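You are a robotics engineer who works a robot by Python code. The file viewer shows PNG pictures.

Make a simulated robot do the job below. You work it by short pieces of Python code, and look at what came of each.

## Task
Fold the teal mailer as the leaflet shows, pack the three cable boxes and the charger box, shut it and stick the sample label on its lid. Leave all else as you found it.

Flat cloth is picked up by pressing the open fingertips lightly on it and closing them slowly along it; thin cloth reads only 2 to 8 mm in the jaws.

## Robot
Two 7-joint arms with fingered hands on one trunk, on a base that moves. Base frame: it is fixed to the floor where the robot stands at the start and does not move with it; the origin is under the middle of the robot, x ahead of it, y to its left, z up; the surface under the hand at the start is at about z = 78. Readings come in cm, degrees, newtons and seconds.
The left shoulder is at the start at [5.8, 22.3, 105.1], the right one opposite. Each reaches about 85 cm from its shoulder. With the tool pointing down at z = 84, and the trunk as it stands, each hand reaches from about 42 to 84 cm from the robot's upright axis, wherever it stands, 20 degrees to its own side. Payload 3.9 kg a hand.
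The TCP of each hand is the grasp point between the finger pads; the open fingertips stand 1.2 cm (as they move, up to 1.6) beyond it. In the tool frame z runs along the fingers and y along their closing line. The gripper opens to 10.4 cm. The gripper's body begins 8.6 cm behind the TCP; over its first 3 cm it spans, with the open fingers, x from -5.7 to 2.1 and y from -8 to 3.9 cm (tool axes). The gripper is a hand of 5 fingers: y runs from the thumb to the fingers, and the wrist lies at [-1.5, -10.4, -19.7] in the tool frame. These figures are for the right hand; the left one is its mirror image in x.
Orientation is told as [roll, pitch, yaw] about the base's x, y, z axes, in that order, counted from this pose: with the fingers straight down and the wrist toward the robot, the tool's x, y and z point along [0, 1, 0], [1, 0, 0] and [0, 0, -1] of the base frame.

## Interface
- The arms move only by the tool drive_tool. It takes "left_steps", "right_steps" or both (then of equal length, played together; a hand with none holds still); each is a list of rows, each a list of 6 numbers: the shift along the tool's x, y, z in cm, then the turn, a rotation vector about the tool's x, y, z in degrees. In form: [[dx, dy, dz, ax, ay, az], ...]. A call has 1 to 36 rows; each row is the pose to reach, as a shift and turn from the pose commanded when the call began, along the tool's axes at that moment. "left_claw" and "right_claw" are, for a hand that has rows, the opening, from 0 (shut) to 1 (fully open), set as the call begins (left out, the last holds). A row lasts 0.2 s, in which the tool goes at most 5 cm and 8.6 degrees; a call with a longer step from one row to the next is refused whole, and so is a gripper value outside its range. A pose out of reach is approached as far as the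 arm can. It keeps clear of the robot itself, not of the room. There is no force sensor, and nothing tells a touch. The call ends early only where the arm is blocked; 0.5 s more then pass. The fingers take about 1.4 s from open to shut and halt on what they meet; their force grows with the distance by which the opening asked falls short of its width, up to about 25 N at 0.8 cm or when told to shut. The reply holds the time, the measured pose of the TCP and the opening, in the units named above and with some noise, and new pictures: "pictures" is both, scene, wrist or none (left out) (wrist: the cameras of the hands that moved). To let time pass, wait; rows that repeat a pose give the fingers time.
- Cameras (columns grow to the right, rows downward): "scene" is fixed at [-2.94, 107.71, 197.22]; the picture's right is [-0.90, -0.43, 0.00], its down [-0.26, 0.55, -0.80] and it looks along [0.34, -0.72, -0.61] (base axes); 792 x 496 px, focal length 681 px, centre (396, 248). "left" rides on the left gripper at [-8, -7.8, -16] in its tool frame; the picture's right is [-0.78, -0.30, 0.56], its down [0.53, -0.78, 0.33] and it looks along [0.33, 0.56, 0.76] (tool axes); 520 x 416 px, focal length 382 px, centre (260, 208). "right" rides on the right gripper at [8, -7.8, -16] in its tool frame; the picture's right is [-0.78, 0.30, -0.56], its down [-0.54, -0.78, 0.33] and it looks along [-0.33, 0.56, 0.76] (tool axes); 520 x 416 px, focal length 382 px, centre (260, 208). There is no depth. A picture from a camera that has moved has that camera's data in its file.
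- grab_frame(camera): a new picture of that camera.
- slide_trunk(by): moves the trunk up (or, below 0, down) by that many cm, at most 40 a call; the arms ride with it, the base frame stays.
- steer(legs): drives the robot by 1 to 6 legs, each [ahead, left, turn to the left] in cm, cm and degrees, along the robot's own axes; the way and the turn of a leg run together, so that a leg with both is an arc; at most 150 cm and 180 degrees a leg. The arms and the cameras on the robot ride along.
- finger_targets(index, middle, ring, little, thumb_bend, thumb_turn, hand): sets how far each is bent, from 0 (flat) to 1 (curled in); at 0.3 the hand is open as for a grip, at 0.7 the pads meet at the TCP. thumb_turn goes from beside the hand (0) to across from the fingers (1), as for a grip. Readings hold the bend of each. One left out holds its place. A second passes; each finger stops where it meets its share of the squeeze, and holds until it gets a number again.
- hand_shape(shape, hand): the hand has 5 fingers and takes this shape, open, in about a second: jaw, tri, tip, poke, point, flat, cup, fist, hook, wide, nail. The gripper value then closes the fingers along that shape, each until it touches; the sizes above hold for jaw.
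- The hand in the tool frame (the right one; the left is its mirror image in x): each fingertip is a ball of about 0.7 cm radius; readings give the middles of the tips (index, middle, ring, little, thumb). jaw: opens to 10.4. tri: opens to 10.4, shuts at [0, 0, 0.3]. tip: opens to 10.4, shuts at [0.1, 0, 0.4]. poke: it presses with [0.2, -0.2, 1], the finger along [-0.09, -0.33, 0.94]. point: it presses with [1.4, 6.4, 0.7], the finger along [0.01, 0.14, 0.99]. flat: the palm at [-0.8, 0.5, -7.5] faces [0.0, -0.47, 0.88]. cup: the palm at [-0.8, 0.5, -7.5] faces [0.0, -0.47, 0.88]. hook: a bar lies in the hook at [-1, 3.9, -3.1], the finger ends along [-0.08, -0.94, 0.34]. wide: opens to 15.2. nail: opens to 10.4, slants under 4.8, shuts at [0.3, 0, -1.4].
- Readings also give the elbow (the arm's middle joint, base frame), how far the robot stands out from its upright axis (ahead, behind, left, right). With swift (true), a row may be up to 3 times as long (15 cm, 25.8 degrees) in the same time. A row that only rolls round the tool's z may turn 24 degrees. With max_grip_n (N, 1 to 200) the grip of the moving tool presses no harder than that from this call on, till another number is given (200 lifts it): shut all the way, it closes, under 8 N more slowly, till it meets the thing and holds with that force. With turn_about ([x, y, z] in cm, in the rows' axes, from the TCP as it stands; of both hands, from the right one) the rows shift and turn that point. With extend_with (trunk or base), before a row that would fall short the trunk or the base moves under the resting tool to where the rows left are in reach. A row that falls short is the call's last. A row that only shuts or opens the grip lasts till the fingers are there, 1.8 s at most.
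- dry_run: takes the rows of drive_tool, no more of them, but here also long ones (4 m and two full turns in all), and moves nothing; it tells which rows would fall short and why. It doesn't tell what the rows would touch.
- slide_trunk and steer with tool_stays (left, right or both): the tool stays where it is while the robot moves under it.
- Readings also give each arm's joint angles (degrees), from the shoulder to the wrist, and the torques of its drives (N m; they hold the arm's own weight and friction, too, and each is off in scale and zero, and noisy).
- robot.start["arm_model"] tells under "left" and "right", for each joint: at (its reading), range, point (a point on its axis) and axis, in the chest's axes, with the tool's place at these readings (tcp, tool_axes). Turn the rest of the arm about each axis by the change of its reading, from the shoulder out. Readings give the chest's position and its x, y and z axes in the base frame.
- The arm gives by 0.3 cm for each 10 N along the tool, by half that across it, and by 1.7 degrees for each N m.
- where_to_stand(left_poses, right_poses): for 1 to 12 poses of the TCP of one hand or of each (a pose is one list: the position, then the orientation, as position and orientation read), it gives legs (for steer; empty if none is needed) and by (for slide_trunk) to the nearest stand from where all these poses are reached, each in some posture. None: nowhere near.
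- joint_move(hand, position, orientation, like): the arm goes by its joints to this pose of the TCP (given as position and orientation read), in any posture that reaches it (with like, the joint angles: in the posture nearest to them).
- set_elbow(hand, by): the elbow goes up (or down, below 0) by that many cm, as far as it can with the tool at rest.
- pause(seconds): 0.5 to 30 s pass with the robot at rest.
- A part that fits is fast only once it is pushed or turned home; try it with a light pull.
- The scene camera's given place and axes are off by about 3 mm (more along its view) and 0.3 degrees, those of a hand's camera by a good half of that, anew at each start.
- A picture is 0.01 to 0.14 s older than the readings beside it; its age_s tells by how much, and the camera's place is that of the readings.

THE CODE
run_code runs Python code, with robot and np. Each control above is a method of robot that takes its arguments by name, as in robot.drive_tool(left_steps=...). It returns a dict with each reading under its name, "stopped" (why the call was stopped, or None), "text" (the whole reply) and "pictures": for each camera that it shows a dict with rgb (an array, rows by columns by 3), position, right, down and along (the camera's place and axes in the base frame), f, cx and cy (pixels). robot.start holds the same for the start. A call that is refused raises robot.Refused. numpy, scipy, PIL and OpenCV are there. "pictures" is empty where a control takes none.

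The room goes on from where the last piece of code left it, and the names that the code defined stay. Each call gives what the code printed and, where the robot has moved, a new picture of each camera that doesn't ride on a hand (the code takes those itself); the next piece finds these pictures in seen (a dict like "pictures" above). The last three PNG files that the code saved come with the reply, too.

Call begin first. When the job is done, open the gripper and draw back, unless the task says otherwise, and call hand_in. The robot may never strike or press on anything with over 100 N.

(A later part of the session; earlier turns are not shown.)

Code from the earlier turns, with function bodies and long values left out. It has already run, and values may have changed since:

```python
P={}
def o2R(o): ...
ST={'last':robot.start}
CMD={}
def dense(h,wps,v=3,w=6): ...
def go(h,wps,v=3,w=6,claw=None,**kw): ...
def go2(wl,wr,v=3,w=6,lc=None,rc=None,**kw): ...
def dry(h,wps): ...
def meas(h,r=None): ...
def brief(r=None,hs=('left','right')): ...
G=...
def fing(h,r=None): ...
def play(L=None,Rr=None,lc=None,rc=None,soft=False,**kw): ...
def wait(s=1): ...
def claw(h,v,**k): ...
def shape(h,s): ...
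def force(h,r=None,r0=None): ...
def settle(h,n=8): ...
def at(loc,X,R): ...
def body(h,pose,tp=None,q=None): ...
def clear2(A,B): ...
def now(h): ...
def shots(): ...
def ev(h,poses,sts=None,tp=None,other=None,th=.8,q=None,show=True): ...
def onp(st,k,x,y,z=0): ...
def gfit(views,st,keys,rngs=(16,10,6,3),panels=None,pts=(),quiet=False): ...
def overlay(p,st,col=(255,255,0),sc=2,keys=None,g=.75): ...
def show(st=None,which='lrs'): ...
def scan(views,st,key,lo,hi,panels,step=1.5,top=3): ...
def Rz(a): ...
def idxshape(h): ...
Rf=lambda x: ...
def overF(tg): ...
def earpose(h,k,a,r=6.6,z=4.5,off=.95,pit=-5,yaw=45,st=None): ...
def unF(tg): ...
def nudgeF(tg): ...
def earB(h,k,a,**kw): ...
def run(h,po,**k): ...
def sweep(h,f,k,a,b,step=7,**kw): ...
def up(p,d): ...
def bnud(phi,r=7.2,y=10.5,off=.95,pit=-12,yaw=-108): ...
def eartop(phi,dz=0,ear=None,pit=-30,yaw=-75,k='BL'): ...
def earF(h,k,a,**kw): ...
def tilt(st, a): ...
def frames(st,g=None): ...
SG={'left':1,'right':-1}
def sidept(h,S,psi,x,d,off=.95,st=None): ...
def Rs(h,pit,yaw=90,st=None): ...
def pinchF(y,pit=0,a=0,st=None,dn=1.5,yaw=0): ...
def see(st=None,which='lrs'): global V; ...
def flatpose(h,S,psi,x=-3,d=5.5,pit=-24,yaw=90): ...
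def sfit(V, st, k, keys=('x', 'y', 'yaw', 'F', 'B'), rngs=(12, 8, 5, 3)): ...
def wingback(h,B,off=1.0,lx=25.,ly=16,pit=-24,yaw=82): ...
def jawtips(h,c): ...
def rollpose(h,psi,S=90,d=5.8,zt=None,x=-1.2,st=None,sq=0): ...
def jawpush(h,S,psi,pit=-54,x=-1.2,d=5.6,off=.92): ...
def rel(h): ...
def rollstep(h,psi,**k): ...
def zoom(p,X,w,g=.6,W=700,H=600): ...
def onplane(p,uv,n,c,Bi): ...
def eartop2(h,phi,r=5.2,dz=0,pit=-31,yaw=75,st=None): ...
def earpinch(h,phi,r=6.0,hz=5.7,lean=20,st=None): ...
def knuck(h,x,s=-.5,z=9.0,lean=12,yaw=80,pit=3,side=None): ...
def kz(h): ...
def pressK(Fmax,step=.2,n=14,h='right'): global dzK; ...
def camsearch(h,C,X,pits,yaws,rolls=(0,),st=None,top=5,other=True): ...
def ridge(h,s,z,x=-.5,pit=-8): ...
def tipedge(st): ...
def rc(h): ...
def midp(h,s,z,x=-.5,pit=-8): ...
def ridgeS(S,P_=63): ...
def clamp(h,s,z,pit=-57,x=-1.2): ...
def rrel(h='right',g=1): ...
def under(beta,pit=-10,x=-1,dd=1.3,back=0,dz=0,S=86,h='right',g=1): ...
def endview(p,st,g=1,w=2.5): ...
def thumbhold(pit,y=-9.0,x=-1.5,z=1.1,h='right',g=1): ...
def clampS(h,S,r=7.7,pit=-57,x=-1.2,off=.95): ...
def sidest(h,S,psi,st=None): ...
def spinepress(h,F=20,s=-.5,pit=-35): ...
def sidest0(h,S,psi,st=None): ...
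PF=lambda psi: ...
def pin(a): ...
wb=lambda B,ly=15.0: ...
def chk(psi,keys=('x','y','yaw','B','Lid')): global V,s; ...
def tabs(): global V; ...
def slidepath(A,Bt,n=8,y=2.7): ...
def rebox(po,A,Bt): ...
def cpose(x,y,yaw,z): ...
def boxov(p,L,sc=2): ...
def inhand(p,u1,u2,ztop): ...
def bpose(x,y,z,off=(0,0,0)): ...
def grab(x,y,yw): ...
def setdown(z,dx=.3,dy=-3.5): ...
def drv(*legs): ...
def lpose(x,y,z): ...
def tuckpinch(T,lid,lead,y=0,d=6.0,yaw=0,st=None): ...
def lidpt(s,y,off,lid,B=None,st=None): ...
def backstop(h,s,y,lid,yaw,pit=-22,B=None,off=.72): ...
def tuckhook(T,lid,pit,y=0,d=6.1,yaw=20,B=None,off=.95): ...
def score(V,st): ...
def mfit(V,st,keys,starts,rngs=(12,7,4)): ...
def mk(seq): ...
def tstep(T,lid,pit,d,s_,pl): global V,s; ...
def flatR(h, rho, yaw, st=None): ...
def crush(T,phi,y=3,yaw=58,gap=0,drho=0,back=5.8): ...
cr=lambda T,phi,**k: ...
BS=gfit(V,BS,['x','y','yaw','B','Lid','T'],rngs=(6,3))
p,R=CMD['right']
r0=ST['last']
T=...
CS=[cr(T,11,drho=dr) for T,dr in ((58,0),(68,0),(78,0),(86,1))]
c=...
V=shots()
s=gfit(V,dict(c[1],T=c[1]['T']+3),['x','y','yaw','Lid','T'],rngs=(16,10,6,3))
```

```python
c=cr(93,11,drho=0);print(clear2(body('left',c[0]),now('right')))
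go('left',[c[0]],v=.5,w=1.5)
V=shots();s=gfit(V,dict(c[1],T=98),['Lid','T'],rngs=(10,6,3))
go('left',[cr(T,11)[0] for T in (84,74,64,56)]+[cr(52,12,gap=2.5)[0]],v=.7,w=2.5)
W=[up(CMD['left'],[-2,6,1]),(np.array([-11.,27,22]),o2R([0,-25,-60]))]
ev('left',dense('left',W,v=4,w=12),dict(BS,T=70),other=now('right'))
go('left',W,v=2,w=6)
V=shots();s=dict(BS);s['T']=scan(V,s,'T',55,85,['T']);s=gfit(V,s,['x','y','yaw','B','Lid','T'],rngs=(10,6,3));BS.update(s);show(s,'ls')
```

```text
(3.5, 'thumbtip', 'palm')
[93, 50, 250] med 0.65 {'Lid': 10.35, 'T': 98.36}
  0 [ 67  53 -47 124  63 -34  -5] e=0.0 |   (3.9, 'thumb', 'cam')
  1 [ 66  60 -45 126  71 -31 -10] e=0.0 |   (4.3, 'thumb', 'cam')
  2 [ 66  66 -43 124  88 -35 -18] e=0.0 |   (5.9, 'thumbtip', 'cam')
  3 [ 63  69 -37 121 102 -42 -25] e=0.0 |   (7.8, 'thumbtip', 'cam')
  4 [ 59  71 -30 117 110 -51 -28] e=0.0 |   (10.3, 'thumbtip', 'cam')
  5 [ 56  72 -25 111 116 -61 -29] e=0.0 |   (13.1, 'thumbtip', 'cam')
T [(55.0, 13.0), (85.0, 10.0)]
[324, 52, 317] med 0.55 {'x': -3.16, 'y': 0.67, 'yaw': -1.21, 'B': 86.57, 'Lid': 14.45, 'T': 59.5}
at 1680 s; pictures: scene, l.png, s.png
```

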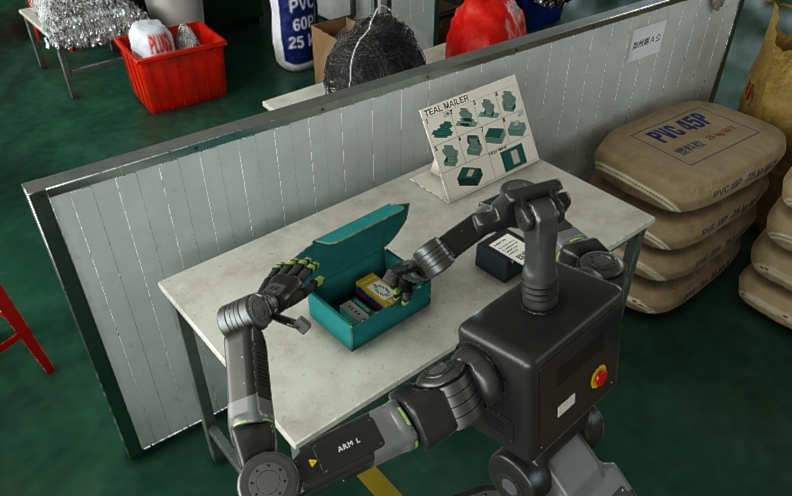

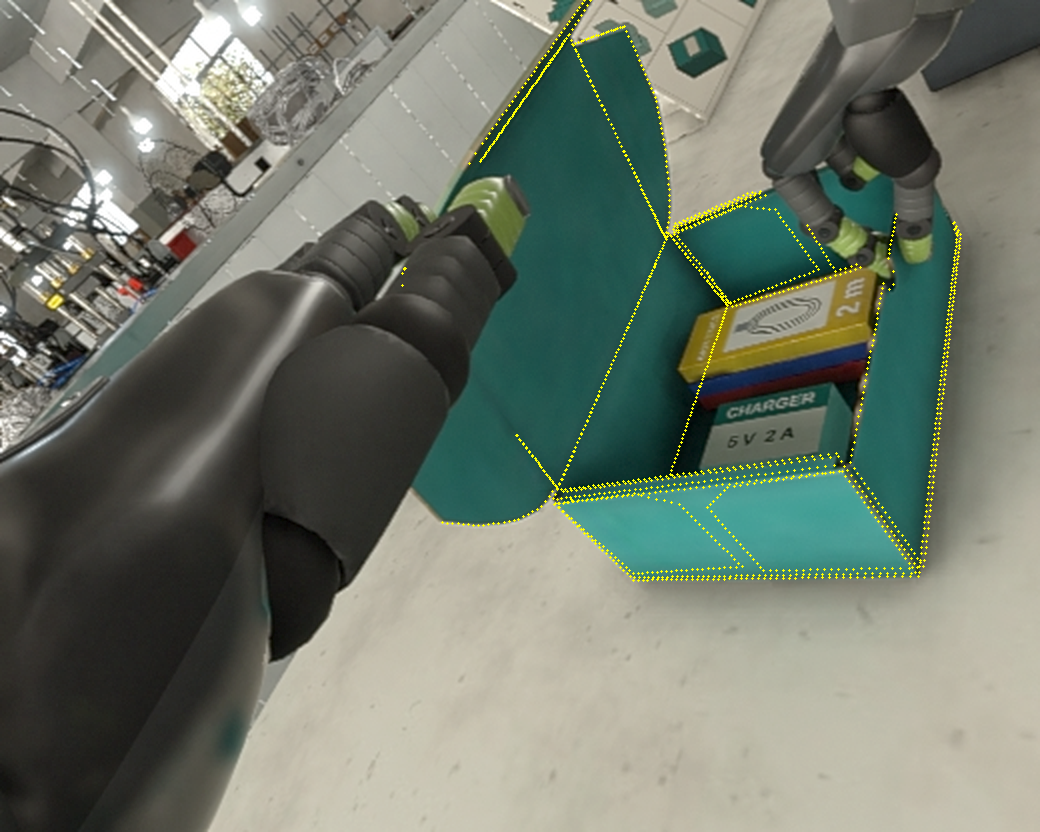

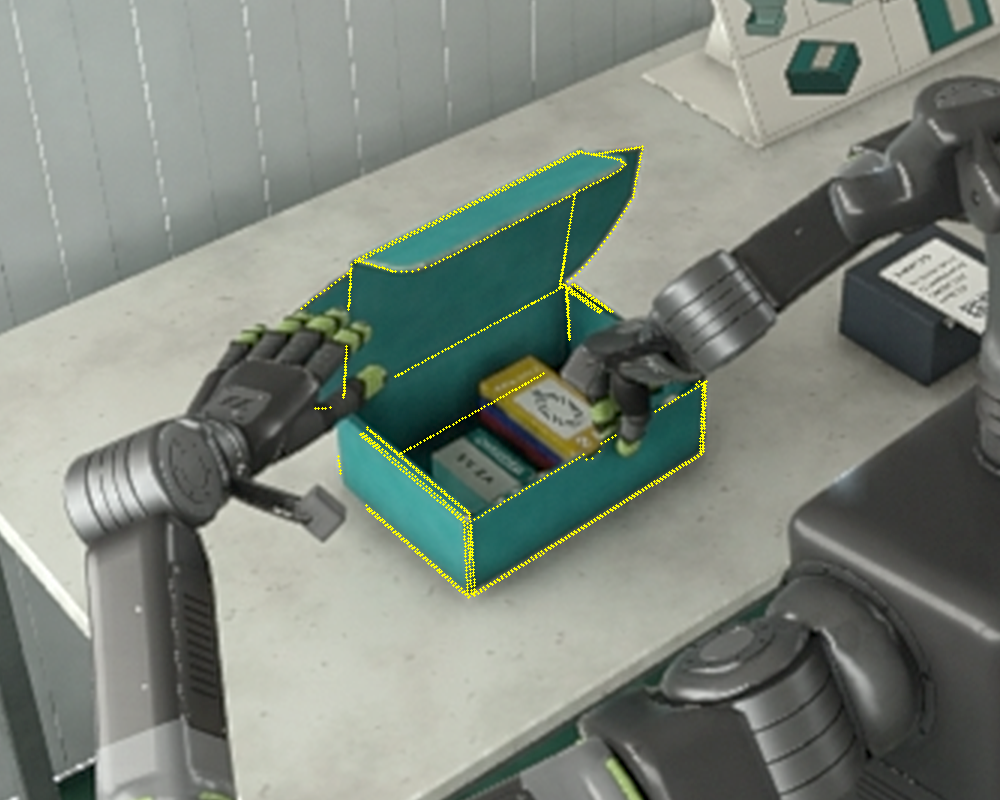

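```python
SL0=G['a']+G['H']
def wingpinch(h,th,phi,lead=15,tiltd=20,s_=10.4,r=5.7,st=None,roll=0):
    g=SG[h];k='WL' if h=='left' else 'WR'
    st=dict(st or BS,WL=th,WR=th);st['Lid']=phi-(st['B']-90)
    X=onp(st,k,SL0+s_,g*(G['lidb']+r),-.1)
    M=frames(dict(st,**{k:th+lead,'Lid':st['Lid']+roll}))[k][:3,:3]
    zz=-g*M[:,1];yy=-M[:,2];up_=M[:,0]
    zz=np.cos(np.radians(tiltd))*zz-np.sin(np.radians(tiltd))*up_
    R=np.c_[np.cross(yy,zz),yy,zz]
    return at([0,0,.3],X,R),st
TS=np.array([[.7,.7,.35],[-.8,.7,.4],[-2.5,-.7,-5.5],[-3.6,-.8,-6.2],[0,-.8,.3]])
seqW=[(0,11,8),(15,6,18),(30,3,18),(45,2,12),(60,2,4),(74,2,-6)]
for td in (0,20,35):
    print('tilt',td)
    WP={h:[wingpinch(h,a,b,c,td) for a,b,c in seqW] for h in ('left','right')}
    Lb=[body('left',w[0],TS*[-1,1,1]) for w in WP['left']]
    ev('right',[w[0] for w in WP['right']],[w[1] for w in WP['right']],tp=TS,other=Lb,th=0,q=np.array([60,60,-40,90,120,-60,-40.]))
```

```text
tilt 0
  0 [ 37  41 -18  91 123 -30  13] e=0.0 | WR/thumbtip:-0.1+ printer/forearm:-2.6 (33.2, 'thumbtip', 'thumbtip')
  1 [ 59  63 -66 113 140  30  17] e=0.0 | WR/thumbtip:-0.1+  (32.2, 'thumbtip', 'thumbtip')
  2 [ 59  57 -67 122 153  56   1] e=0.0 | WR/thumbtip:-0.1+  (30.8, 'thumbtip', 'thumbtip')
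  3 [ 50  48 -57 125 153  70 -11] e=0.0 | WR/thumbtip:-0.1+  (28.0, 'wrist', 'wrist')
  4 [ 39  34 -46 125 145  76 -24] e=0.0 | WR/thumbtip:-0.1+  (20.2, 'wrist', 'wrist')
  5 [ 32  21 -38 124 137  74 -35] e=0.0 | WR/thumbtip:-0.1+  (14.5, 'wrist', 'wrist')
tilt 20
  0 [ 58  60 -47  99 106 -19  37] e=0.0 | WR/thumbtip:-0.1+  (33.1, 'indextip', 'indextip')
  1 [ 36  44 -20 118  27 -45 103] e=0.0 | WR/thumbtip:-0.1+  (32.2, 'thumbtip', 'thumbtip')
  2 [ 34  26 -15 125   5 -68 104] e=0.0 | WR/thumbtip:-0.1+  (30.8, 'thumbtip', 'thumbtip')
  3 [ 33  13 -15 128 -11 -77 102] e=0.0 | WR/thumbtip:-0.1+  (27.2, 'cam', 'cam')
  4 [ 32   4 -18 128 -25 -81 102] e=0.0 | WR/thumbtip:-0.1+  (19.6, 'wrist', 'wrist')
  5 [ 31  -1 -21 127 -34 -82 102] e=0.0 | WR/thumbtip:-0.1+  (14.0, 'wrist', 'wrist')
tilt 35
  0 [ 70  62 -56 103  78 -29  61] e=0.0 | WR/thumbtip:-0.1+  (32.8, 'indextip', 'indextip')
  1 [ 58  55 -41 118  32 -57 109] e=0.0 | WR/middletip:-0.1- WR/thumbtip:-0.1+  (32.2, 'thumbtip', 'thumbtip')
  2 [ 55  42 -36 123  17 -82 116] e=0.0 | WR/middletip:-0.1- WR/thumbtip:-0.1+  (28.6, 'cam', 'cam')
  3 [ 52  30 -33 125   5 -97 114] e=0.0 | WR/thumbtip:-0.1+  (22.9, 'cam', 'cam')
  4 [  49   17  -30  125  -11 -105  107] e=0.0 | WR/thumbtip:-0.1+  (17.6, 'cam', 'cam')
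  5 [  45    5  -26  124  -26 -105   99] e=0.0 | WR/thumbtip:-0.1+ table/forearm:-0.4 (12.5, 'wrist', 'wrist')
at 1680 s; pictures: none, as the robot has not moved
```

```python
claw('right',.35,max_grip_n=200);settle('right',3)
go('right',[up(CMD['right'],[-.3,0,4]),up(CMD['right'],[-3,-5,10]),(np.array([-12.,-22,20]),o2R([0,-15,40]))],v=2)
shape('left','tri');claw('left',.45,max_grip_n=200);claw('right',.45)
drv((-62,.7,-1))
V=shots();BS=gfit(V,BS,['x','y','yaw','B','Lid','T'],rngs=(10,6,3));show(BS,'s')
seqW=[(0,11,5),(15,7,15),(30,4,15),(45,3,8),(60,3,0),(72,3,-8)]
for td in (30,):
    WP={h:[wingpinch(h,a,b,c,td) for a,b,c in seqW] for h in ('left','right')}
    Lb=[body('left',w[0],TS*[-1,1,1]) for w in WP['left']]
    ev('right',[w[0] for w in WP['right']],[w[1] for w in WP['right']],tp=TS,other=Lb,th=0)
    ev('left',[w[0] for w in WP['left']],[w[1] for w in WP['left']],tp=TS*[-1,1,1],th=0)
brief()
```

```text
robot at [-62.35   0.77   0.  ] -0.8000000000000007
[-62.35   0.77  -0.8 ]
[358, 255, 335] med 0.65 {'x': -3.16, 'y': 0.65, 'yaw': -1.22, 'B': 87.41, 'Lid': 13.33, 'T': 58.88}
  0 [ 78  53 -64  87 102 -26  37] e=0.0 | WR/thumbtip:-0.1+  (32.8, 'indextip', 'indextip')
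  1 [ 64  50 -48 106  32 -44 108] e=0.0 | WR/middletip:-0.0- WR/thumbtip:-0.1+  (32.3, 'thumbtip', 'thumbtip')
  2 [ 56  37 -37 113  15 -69 114] e=0.0 | WR/middletip:-0.0- WR/thumbtip:-0.1+  (30.8, 'thumbtip', 'thumbtip')
  3 [ 52  26 -31 115   3 -82 111] e=0.0 | WR/thumbtip:-0.1+  (26.3, 'cam', 'cam')
  4 [ 48  14 -28 116 -11 -89 107] e=0.0 | WR/thumbtip:-0.0+  (20.7, 'cam', 'cam')
  5 [ 46   5 -25 116 -22 -91 103] e=0.0 | WR/thumbtip:-0.1+  (16.4, 'wrist', 'wrist')
  0 [ 70  49 -50  84  98 -34  34] e=0.0 | WL/thumbtip:-0.1+  
  1 [ 60  48 -42 104  36 -44  99] e=0.0 | WL/middletip:-0.0- WL/thumbtip:-0.1+  
  2 [ 54  36 -32 112  17 -68 109] e=0.0 | WL/middletip:-0.0- WL/thumbtip:-0.1+  
  3 [ 50  26 -28 115   4 -80 108] e=0.0 | WL/thumbtip:-0.1+  
  4 [ 48  15 -26 116  -9 -87 105] e=0.0 | WL/thumbtip:-0.0+  
  5 [ 46   7 -24 116 -19 -89 102] e=0.0 | WL/thumbtip:-0.1+  
t=1692.8 
 l p=[-15.85  25.    22.15] o=[ -0.  -25.2 -61. ] op=4.61 err=[0. 0. 0.] aerr=0.0 j=[ 68  78 -40 112 123 -56 -34] el=[-48  55  25]
 r p=[-17.52 -24.41  20.07] o=[ -0.1 -14.8  39.1] op=4.62 err=[0. 0. 0.] aerr=0.0 j=[102  81 -76 125  96 -53   6] el=[-51 -54  29]
at 1693 s; pictures: scene, s.png
```

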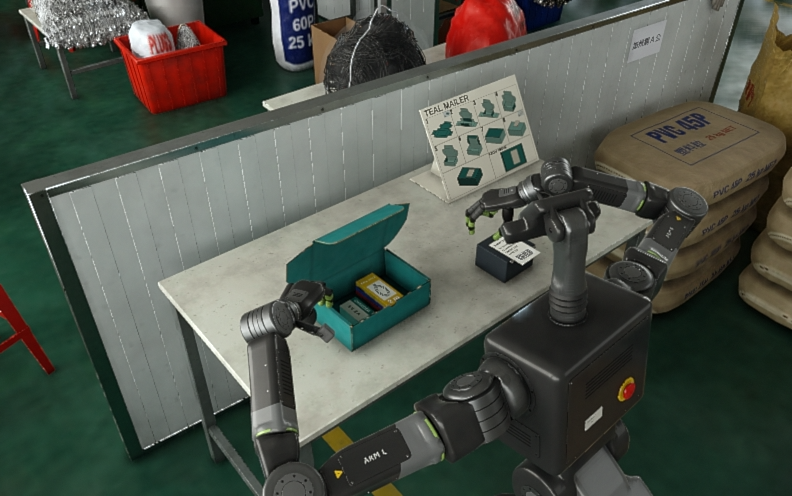

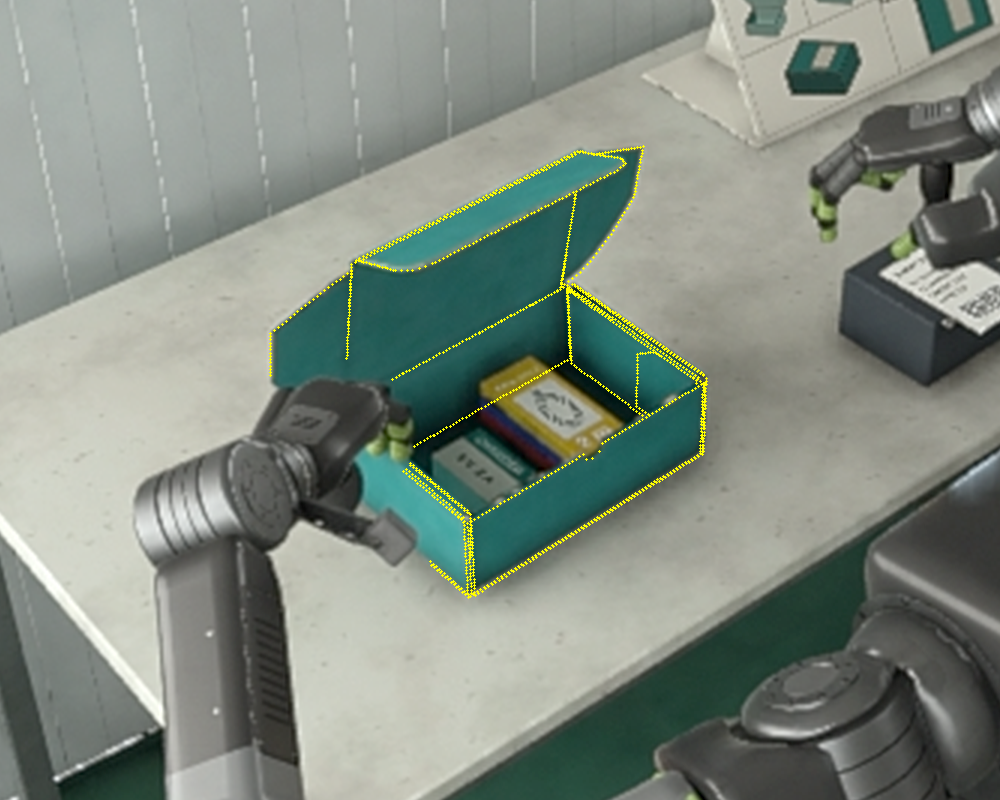

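```python
td=37
phi0=BS['B']-90+BS['Lid']
seqW=[(0,phi0,3),(6,9,14),(15,7,16),(30,4,15),(45,3,8),(60,3,0),(72,3,-8)]
WP={h:[wingpinch(h,a,b,c,td) for a,b,c in seqW] for h in ('left','right')}
def backoff(po,d): return (po[0]-d*po[1][:,2],po[1])
AP={h:[up(backoff(WP[h][0][0],9),[-3,0,0]),backoff(WP[h][0][0],6),WP[h][0][0]] for h in WP}
for h in AP:
    print(h);ev(h,dense(h,AP[h],v=6,w=18),BS,th=1.2)
go2(AP['left'][:2],AP['right'][:2],v=2,w=5)
go2(AP['left'][2:],AP['right'][2:],v=1,w=3)
V=shots();s=gfit(V,BS,['x','y','yaw','B','Lid','WL','WR'],rngs=(6,3));show(s,'lrs');brief()
```

```text
left
  0 [ 65  71 -36 105 117 -55 -18] e=0.0 |   
  1 [ 64  65 -32  99 110 -55  -1] e=0.0 |   
  2 [ 64  59 -31  94 102 -54  16] e=0.0 |   
  3 [ 66  55 -32  89  94 -54  34] e=0.0 |   
  4 [ 68  47 -32  82  89 -54  32] e=0.0 |   
  5 [ 65  42 -34  84  82 -50  36] e=0.0 |   
right
  0 [ 92  77 -66 115 100 -50  11] e=0.0 |   
  1 [ 84  72 -59 107 102 -48  18] e=0.0 |   
  2 [ 78  67 -52  99 101 -46  26] e=0.0 |   
  3 [ 73  60 -45  92  99 -45  37] e=0.0 |   
  4 [ 72  51 -42  85  92 -47  36] e=0.0 |   
  5 [ 68  46 -43  87  83 -43  41] e=0.0 |   
[64, 62, 380] med 0.60 {'x': -3.21, 'y': 0.61, 'yaw': -1.06, 'B': 85.23, 'Lid': 16.11, 'WL': 0.59, 'WR': 1.35}
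t=1699.0 
 l p=[ 4.25 17.96 18.81] o=[-53.4 -11.    1.6] op=4.62 err=[ 0.01 -0.22  0.07] aerr=0.4 j=[ 78  51 -60  85  96 -35  36] el=[-36  47  21]
 r p=[  3.26 -17.1   18.77] o=[ 53.5 -10.9  -4.2] op=4.62 err=[-0.23  0.09  0.03] aerr=0.2 j=[ 93  54 -83  88 102 -24  41] el=[-37 -47  26]
at 1699 s; pictures: scene, l.png, r.png, s.png
```

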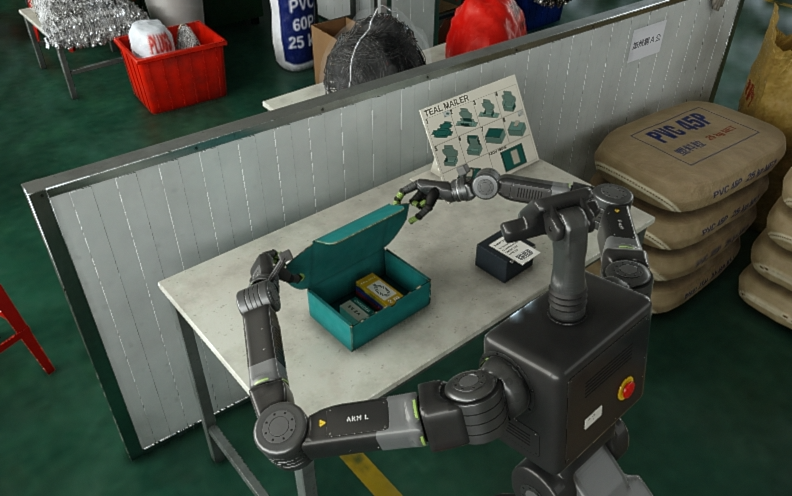

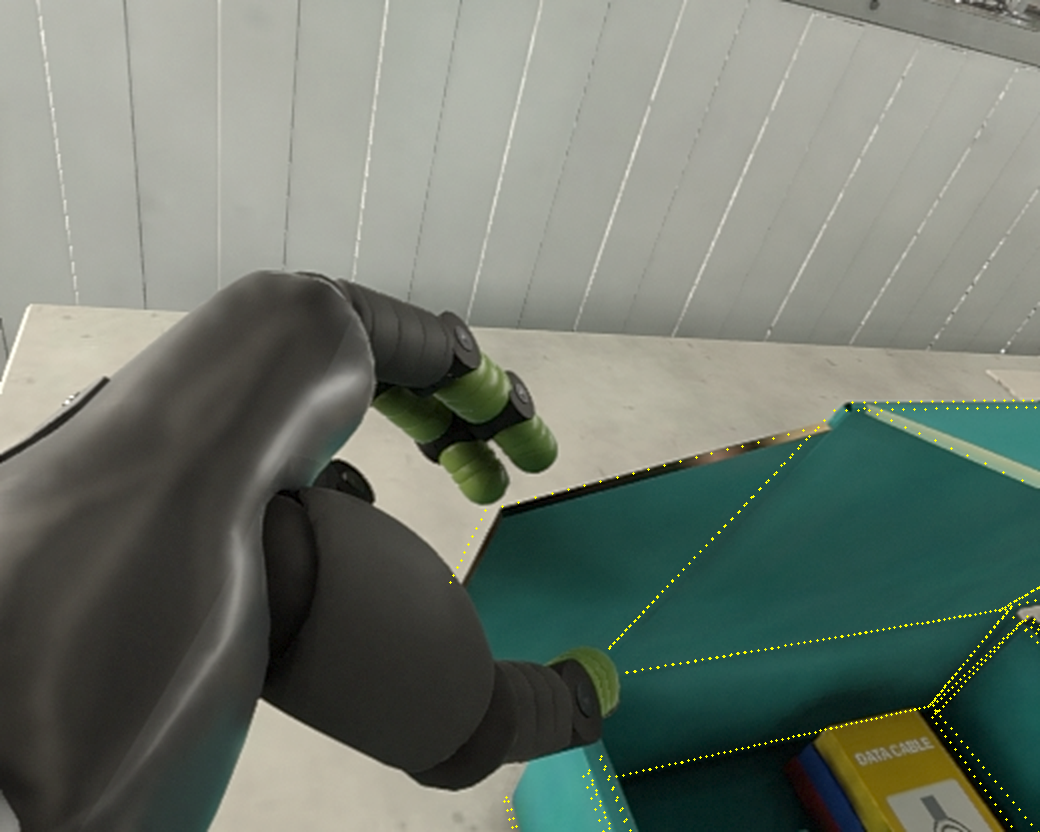

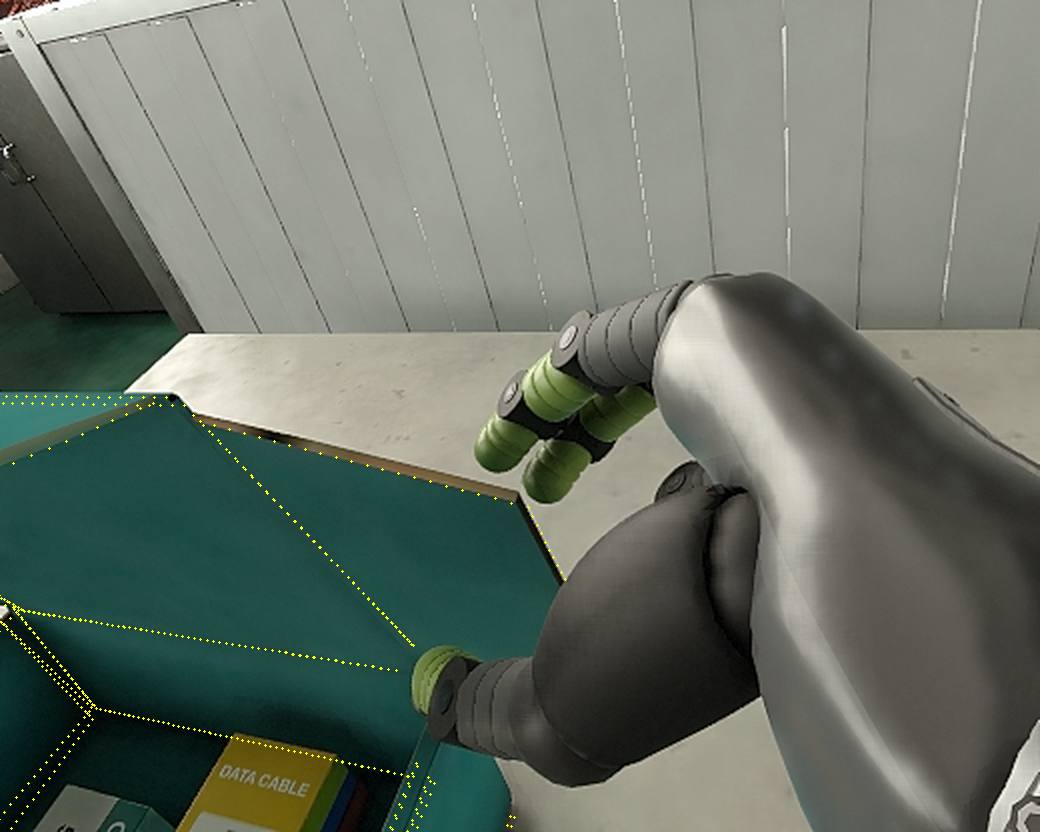

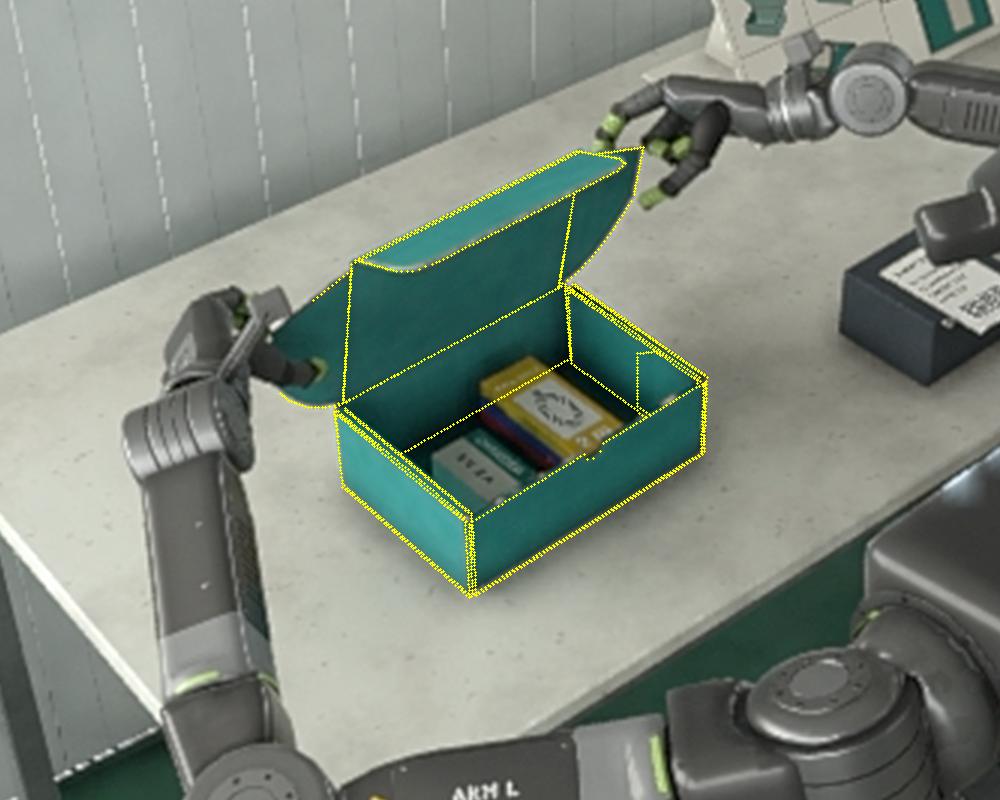

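```python
for h in WP: print(dry(h,[w[0] for w in WP[h][1:]])[:400])
play([CMD['left']],[CMD['right']],0,0,max_grip_n=16);settle('right',4);wait(1.5);fing('left');fing('right')
go2([w[0] for w in WP['left'][1:4]],[w[0] for w in WP['right'][1:4]],v=.5,w=2)
V=shots();s=gfit(V,WP['left'][3][1],['x','y','yaw','Lid','WL','WR'],rngs=(16,10,6,3));show(s,'lrs');brief()
```

```text
every row is in reach
left fingertips at the last pose, as now bent (base frame): [[69.0, 7.2, 97.1], [68.4, 7.9, 95.7], [61.8, 9.8, 97.6], [61.0, 10.6, 97.1], [64.1, 3.6, 96.4]]
every row is in reach
right fingertips at the last pose, as now bent (base frame): [[56.5, -22.3, 97.2], [55.4, -22.4, 95.8], [49.4, -18.9, 97.7], [48.3, -18.9, 97.1], [55.6, -16.2, 96.4]]
left tri op 0.02 bend [0.71, 0.71, 1.0, 1.0, 0.69, 1.0] tips [[-0.9, 0.41, 0.32], [0.96, 0.54, 0.29], [2.46, -0.39, -6.6], [3.75, -0.64, -7.16], [-0.01, -0.78, 0.29]]
right tri op 0.0 bend [0.7, 0.71, 1.0, 1.0, 0.69, 1.0] tips [[1.07, 0.33, 0.36], [-0.74, 0.52, 0.41], [-2.56, -0.49, -6.59], [-3.72, -0.65, -7.12], [0.13, -0.85, 0.26]]
[45, 24, 292] med 0.51 {'x': -3.36, 'y': 0.59, 'yaw': -1.63, 'Lid': 8.46, 'WL': 27.55, 'WR': 25.77}
t=1711.2 
 l p=[ 2.33 17.45 18.64] o=[-56.   -3.3  43.9] op=0.01 err=[-0.13  0.01 -0.04] aerr=0.5 j=[ 73  47 -56 111  25 -69 121] el=[-35  46  19]
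 r p=[  1.52 -16.39  18.69] o=[ 55.7  -3.  -46.2] op=0.00 err=[-0.21 -0.02  0.01] aerr=0.2 j=[ 88  49 -76 112  27 -67 134] el=[-35 -45  24]
at 1711 s; pictures: scene, l.png, r.png, s.png
```

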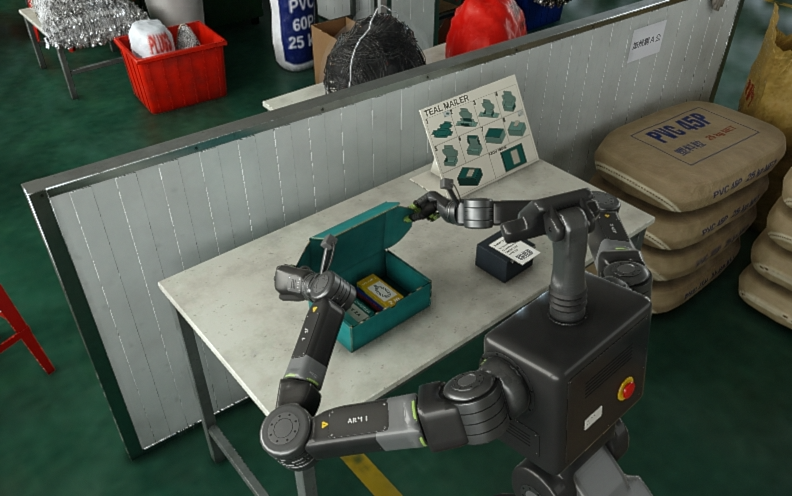

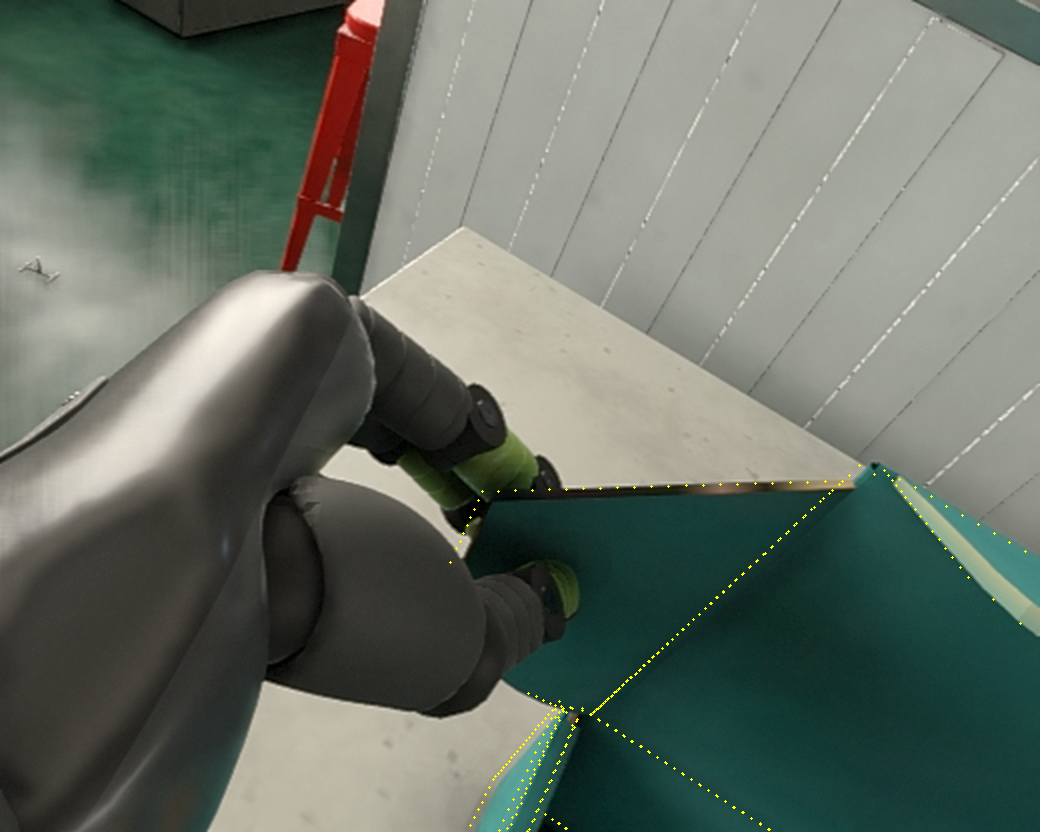

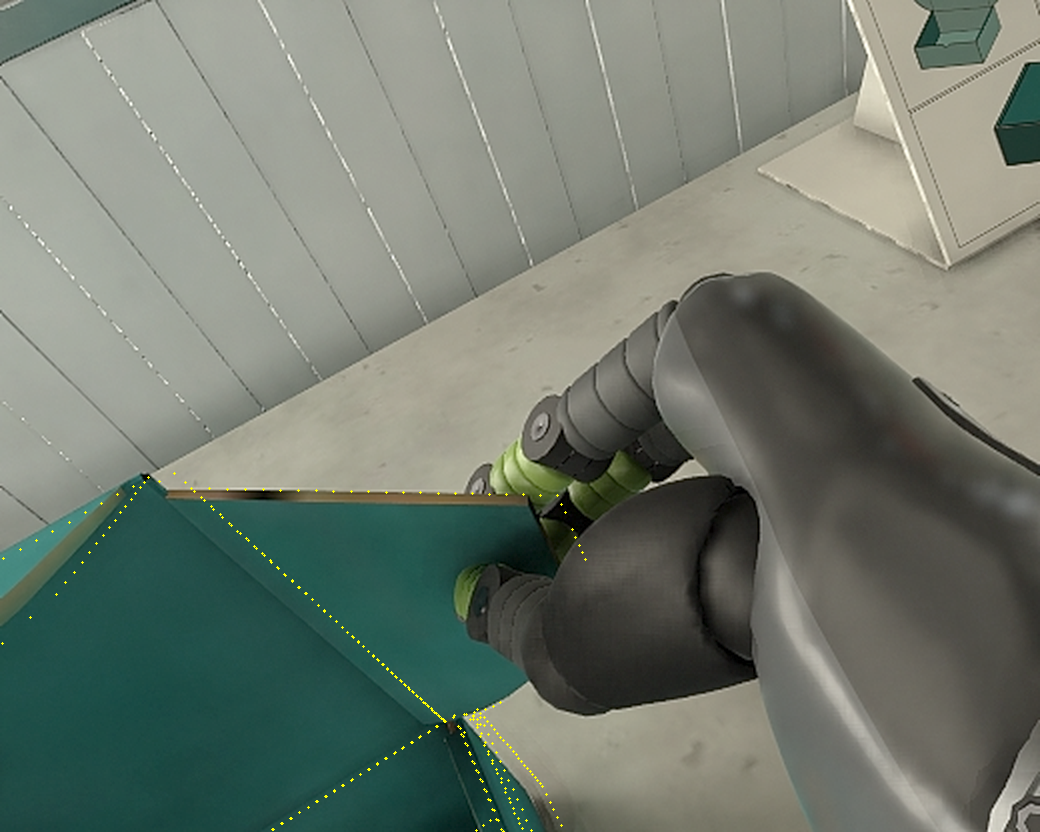

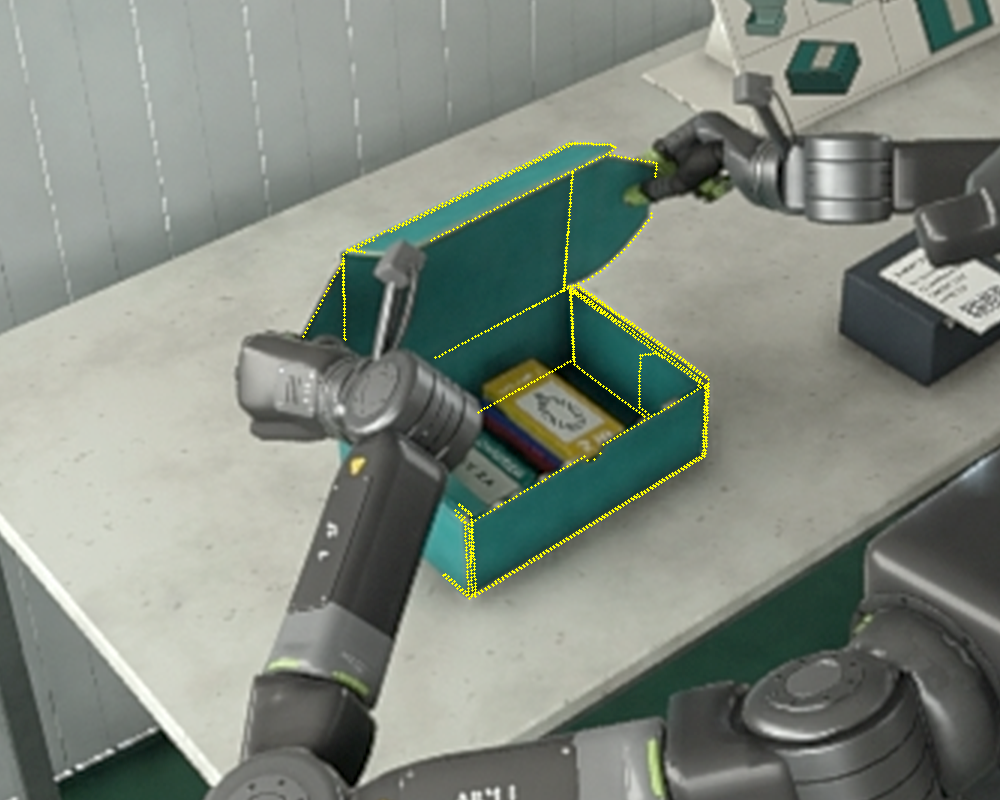

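```python
seq2=[(45,3,8),(60,2,0),(74,2,-7),(84,2,-10),(92,2,-12)]
WP2={h:[wingpinch(h,a,b,c,td) for a,b,c in seq2] for h in ('left','right')}
Lb=[body('left',w[0]) for w in WP2['left']]
ev('right',[w[0] for w in WP2['right']],[w[1] for w in WP2['right']],other=Lb,th=0.5)
for h in WP2: print(dry(h,[w[0] for w in WP2[h]])[:300])
go2([w[0] for w in WP2['left'][:3]],[w[0] for w in WP2['right'][:3]],v=.5,w=2)
V=shots();s=gfit(V,dict(WP2['left'][2][1],WL=70,WR=70),['x','y','yaw','B','Lid','WL','WR'],rngs=(16,10,6,3));show(s,'lrs');brief()
```

```text
0 [ 76  41 -61 113  19 -83 131] e=0.0 | WR/middletip:0.0- WR/thumbtip:-0.1+ WR/index:0.1- WR/indextip:-0.3-  (23.9, 'cam', 'cam')
  1 [ 68  31 -51 113   9 -97 127] e=0.0 | WR/middletip:0.1- WR/thumbtip:-0.1+ WR/index:0.2- WR/indextip:-0.4-  (18.7, 'cam', 'cam')
  2 [  62   19  -43  111   -5 -105  120] e=0.0 | WR/middletip:0.2- WR/thumbtip:-0.1+ WR/index:0.3- WR/indextip:-0.5-  (12.9, 'wrist', 'wrist')
  3 [  56    5  -36  108  -23 -108  112] e=0.0 | WR/middletip:0.2- WR/thumbtip:-0.1+ WR/index:0.3- WR/indextip:-0.5-  (6.2, 'wrist', 'wrist')
  4 [  53   -6  -30  104  -39 -106  106] e=0.0 | WR/middletip:0.3- WR/thumbtip:-0.1+ WR/index:0.4- WR/indextip:-0.5-  (0.7, 'wrist', 'wrist')
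every row is in reach
left fingertips at the last pose, as now bent (base frame): [[66.2, 3.9, 97.0], [65.5, 4.6, 95.8], [59.4, 7.4, 98.4], [58.3, 7.8, 97.7], [65.0, 3.2, 96.5]]
every row is in reach
right fingertips at the last pose, as now bent (base frame): [[56.9, -17.7, 97.2], [55.6, -18.0, 95.4], [49.6, -15.3, 98.5], [48.6, -15.0, 97.8], [56.4, -16.6, 96.4]]
[26, 38, 223] med 0.51 {'x': -3.46, 'y': 0.63, 'yaw': 1.44, 'B': 90.14, 'Lid': 1.14, 'WL': 77.11, 'WR': 73.09}
t=1714.3 
 l p=[ 0.04 14.24 18.77] o=[-54.8  -1.1  66.1] op=0.10 err=[0.04 0.15 0.07] aerr=0.4 j=[  77   31  -61  113   12 -103  138] el=[-29  38  18]
 r p=[ -0.67 -12.92  18.67] o=[ 55.1  -0.8 -68.4] op=0.00 err=[-0.1  -0.   -0.03] aerr=0.3 j=[  90   33  -78  112   21 -102  152] el=[-29 -38  24]
at 1714 s; pictures: scene, l.png, r.png, s.png
```

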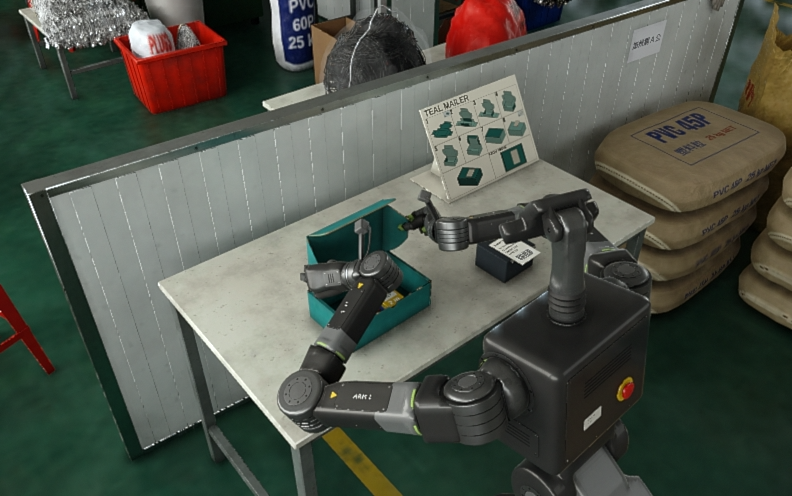

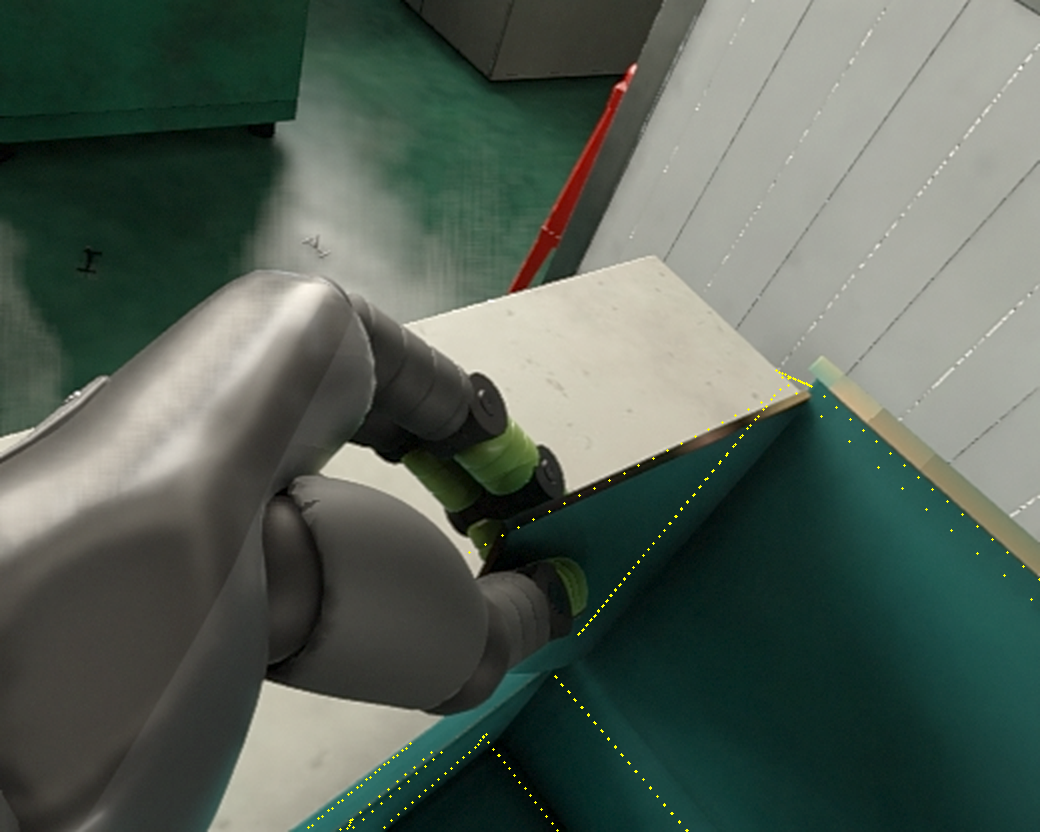

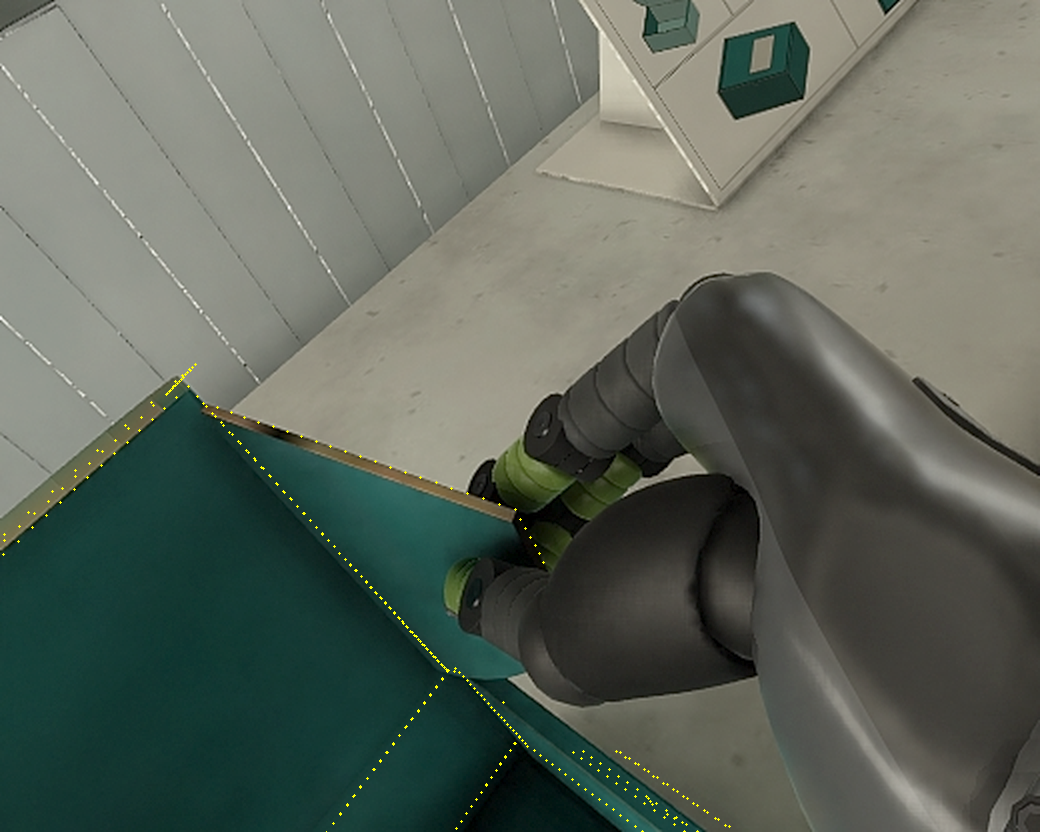

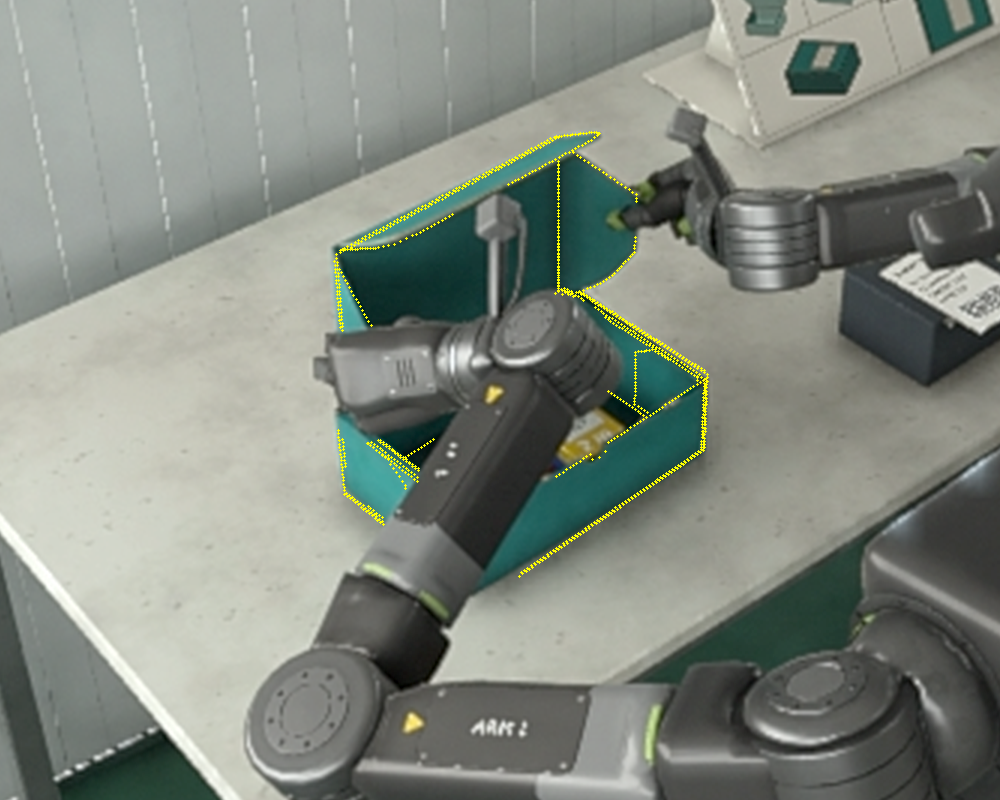

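```python
BS.update(x=s['x'],y=s['y'],yaw=(s['yaw']+BS['yaw'])/2,B=89)
seq3=[(82,2,-13),(90,2,-20)]
WP3={h:[wingpinch(h,a,b,c,td) for a,b,c in seq3] for h in ('left','right')}
print([clear2(body('left',a[0]),body('right',b[0])) for a,b in zip(WP3['left'],WP3['right'])])
go2([w[0] for w in WP3['left']],[w[0] for w in WP3['right']],v=.4,w=1.5)
V=shots();s=gfit(V,dict(WP3['left'][1][1],WL=89,WR=89),['x','y','yaw','Lid','WL','WR'],rngs=(12,8,5,3));brief()
imA=overlay(P['left'],s);imB=overlay(P['right'],s)
seq4=[(76,3,-8),(64,4,-4),(55,5,0)]
WP4={h:[wingpinch(h,a,b,c,td) for a,b,c in seq4] for h in ('left','right')}
go2([w[0] for w in WP4['left']],[w[0] for w in WP4['right']],v=.6,w=2)
play([CMD['left']],[CMD['right']],.35,.35,max_grip_n=200);settle('right',3)
BO={h:[backoff(CMD[h],3),backoff(CMD[h],7)] for h in WP4}
go2(BO['left'],BO['right'],v=1)
V=shots();s=gfit(V,dict(WP4['left'][2][1],WL=54,WR=54,Lid=10),['x','y','yaw','B','Lid','WL','WR'],rngs=(16,10,6,3));show(s,'lrs')
```

```text
[(10.0, 'wrist', 'wrist'), (7.7, 'wrist', 'wrist')]
[31, 18, 228] med 0.60 {'x': -3.74, 'y': 0.39, 'yaw': 1.53, 'Lid': 3.19, 'WL': 93.67, 'WR': 92.27}
t=1716.0 
 l p=[-1.02 12.81 18.62] o=[-54.9  -1.   70.6] op=0.11 err=[ 0.06  0.24 -0.08] aerr=0.6 j=[  77   27  -63  112    9 -110  141] el=[-28  36  18]
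 r p=[ -1.06 -11.39  18.63] o=[ 55.   -0.8 -70.3] op=0.00 err=[-0.02 -0.09 -0.07] aerr=0.4 j=[  90   29  -78  111   20 -106  154] el=[-28 -36  24]
[43, 45, 251] med 0.58 {'x': -3.8, 'y': 0.69, 'yaw': 0.18, 'B': 86.75, 'Lid': 9.86, 'WL': 56.27, 'WR': 55.15}
at 1724 s; pictures: scene, l.png, r.png, s.png
```

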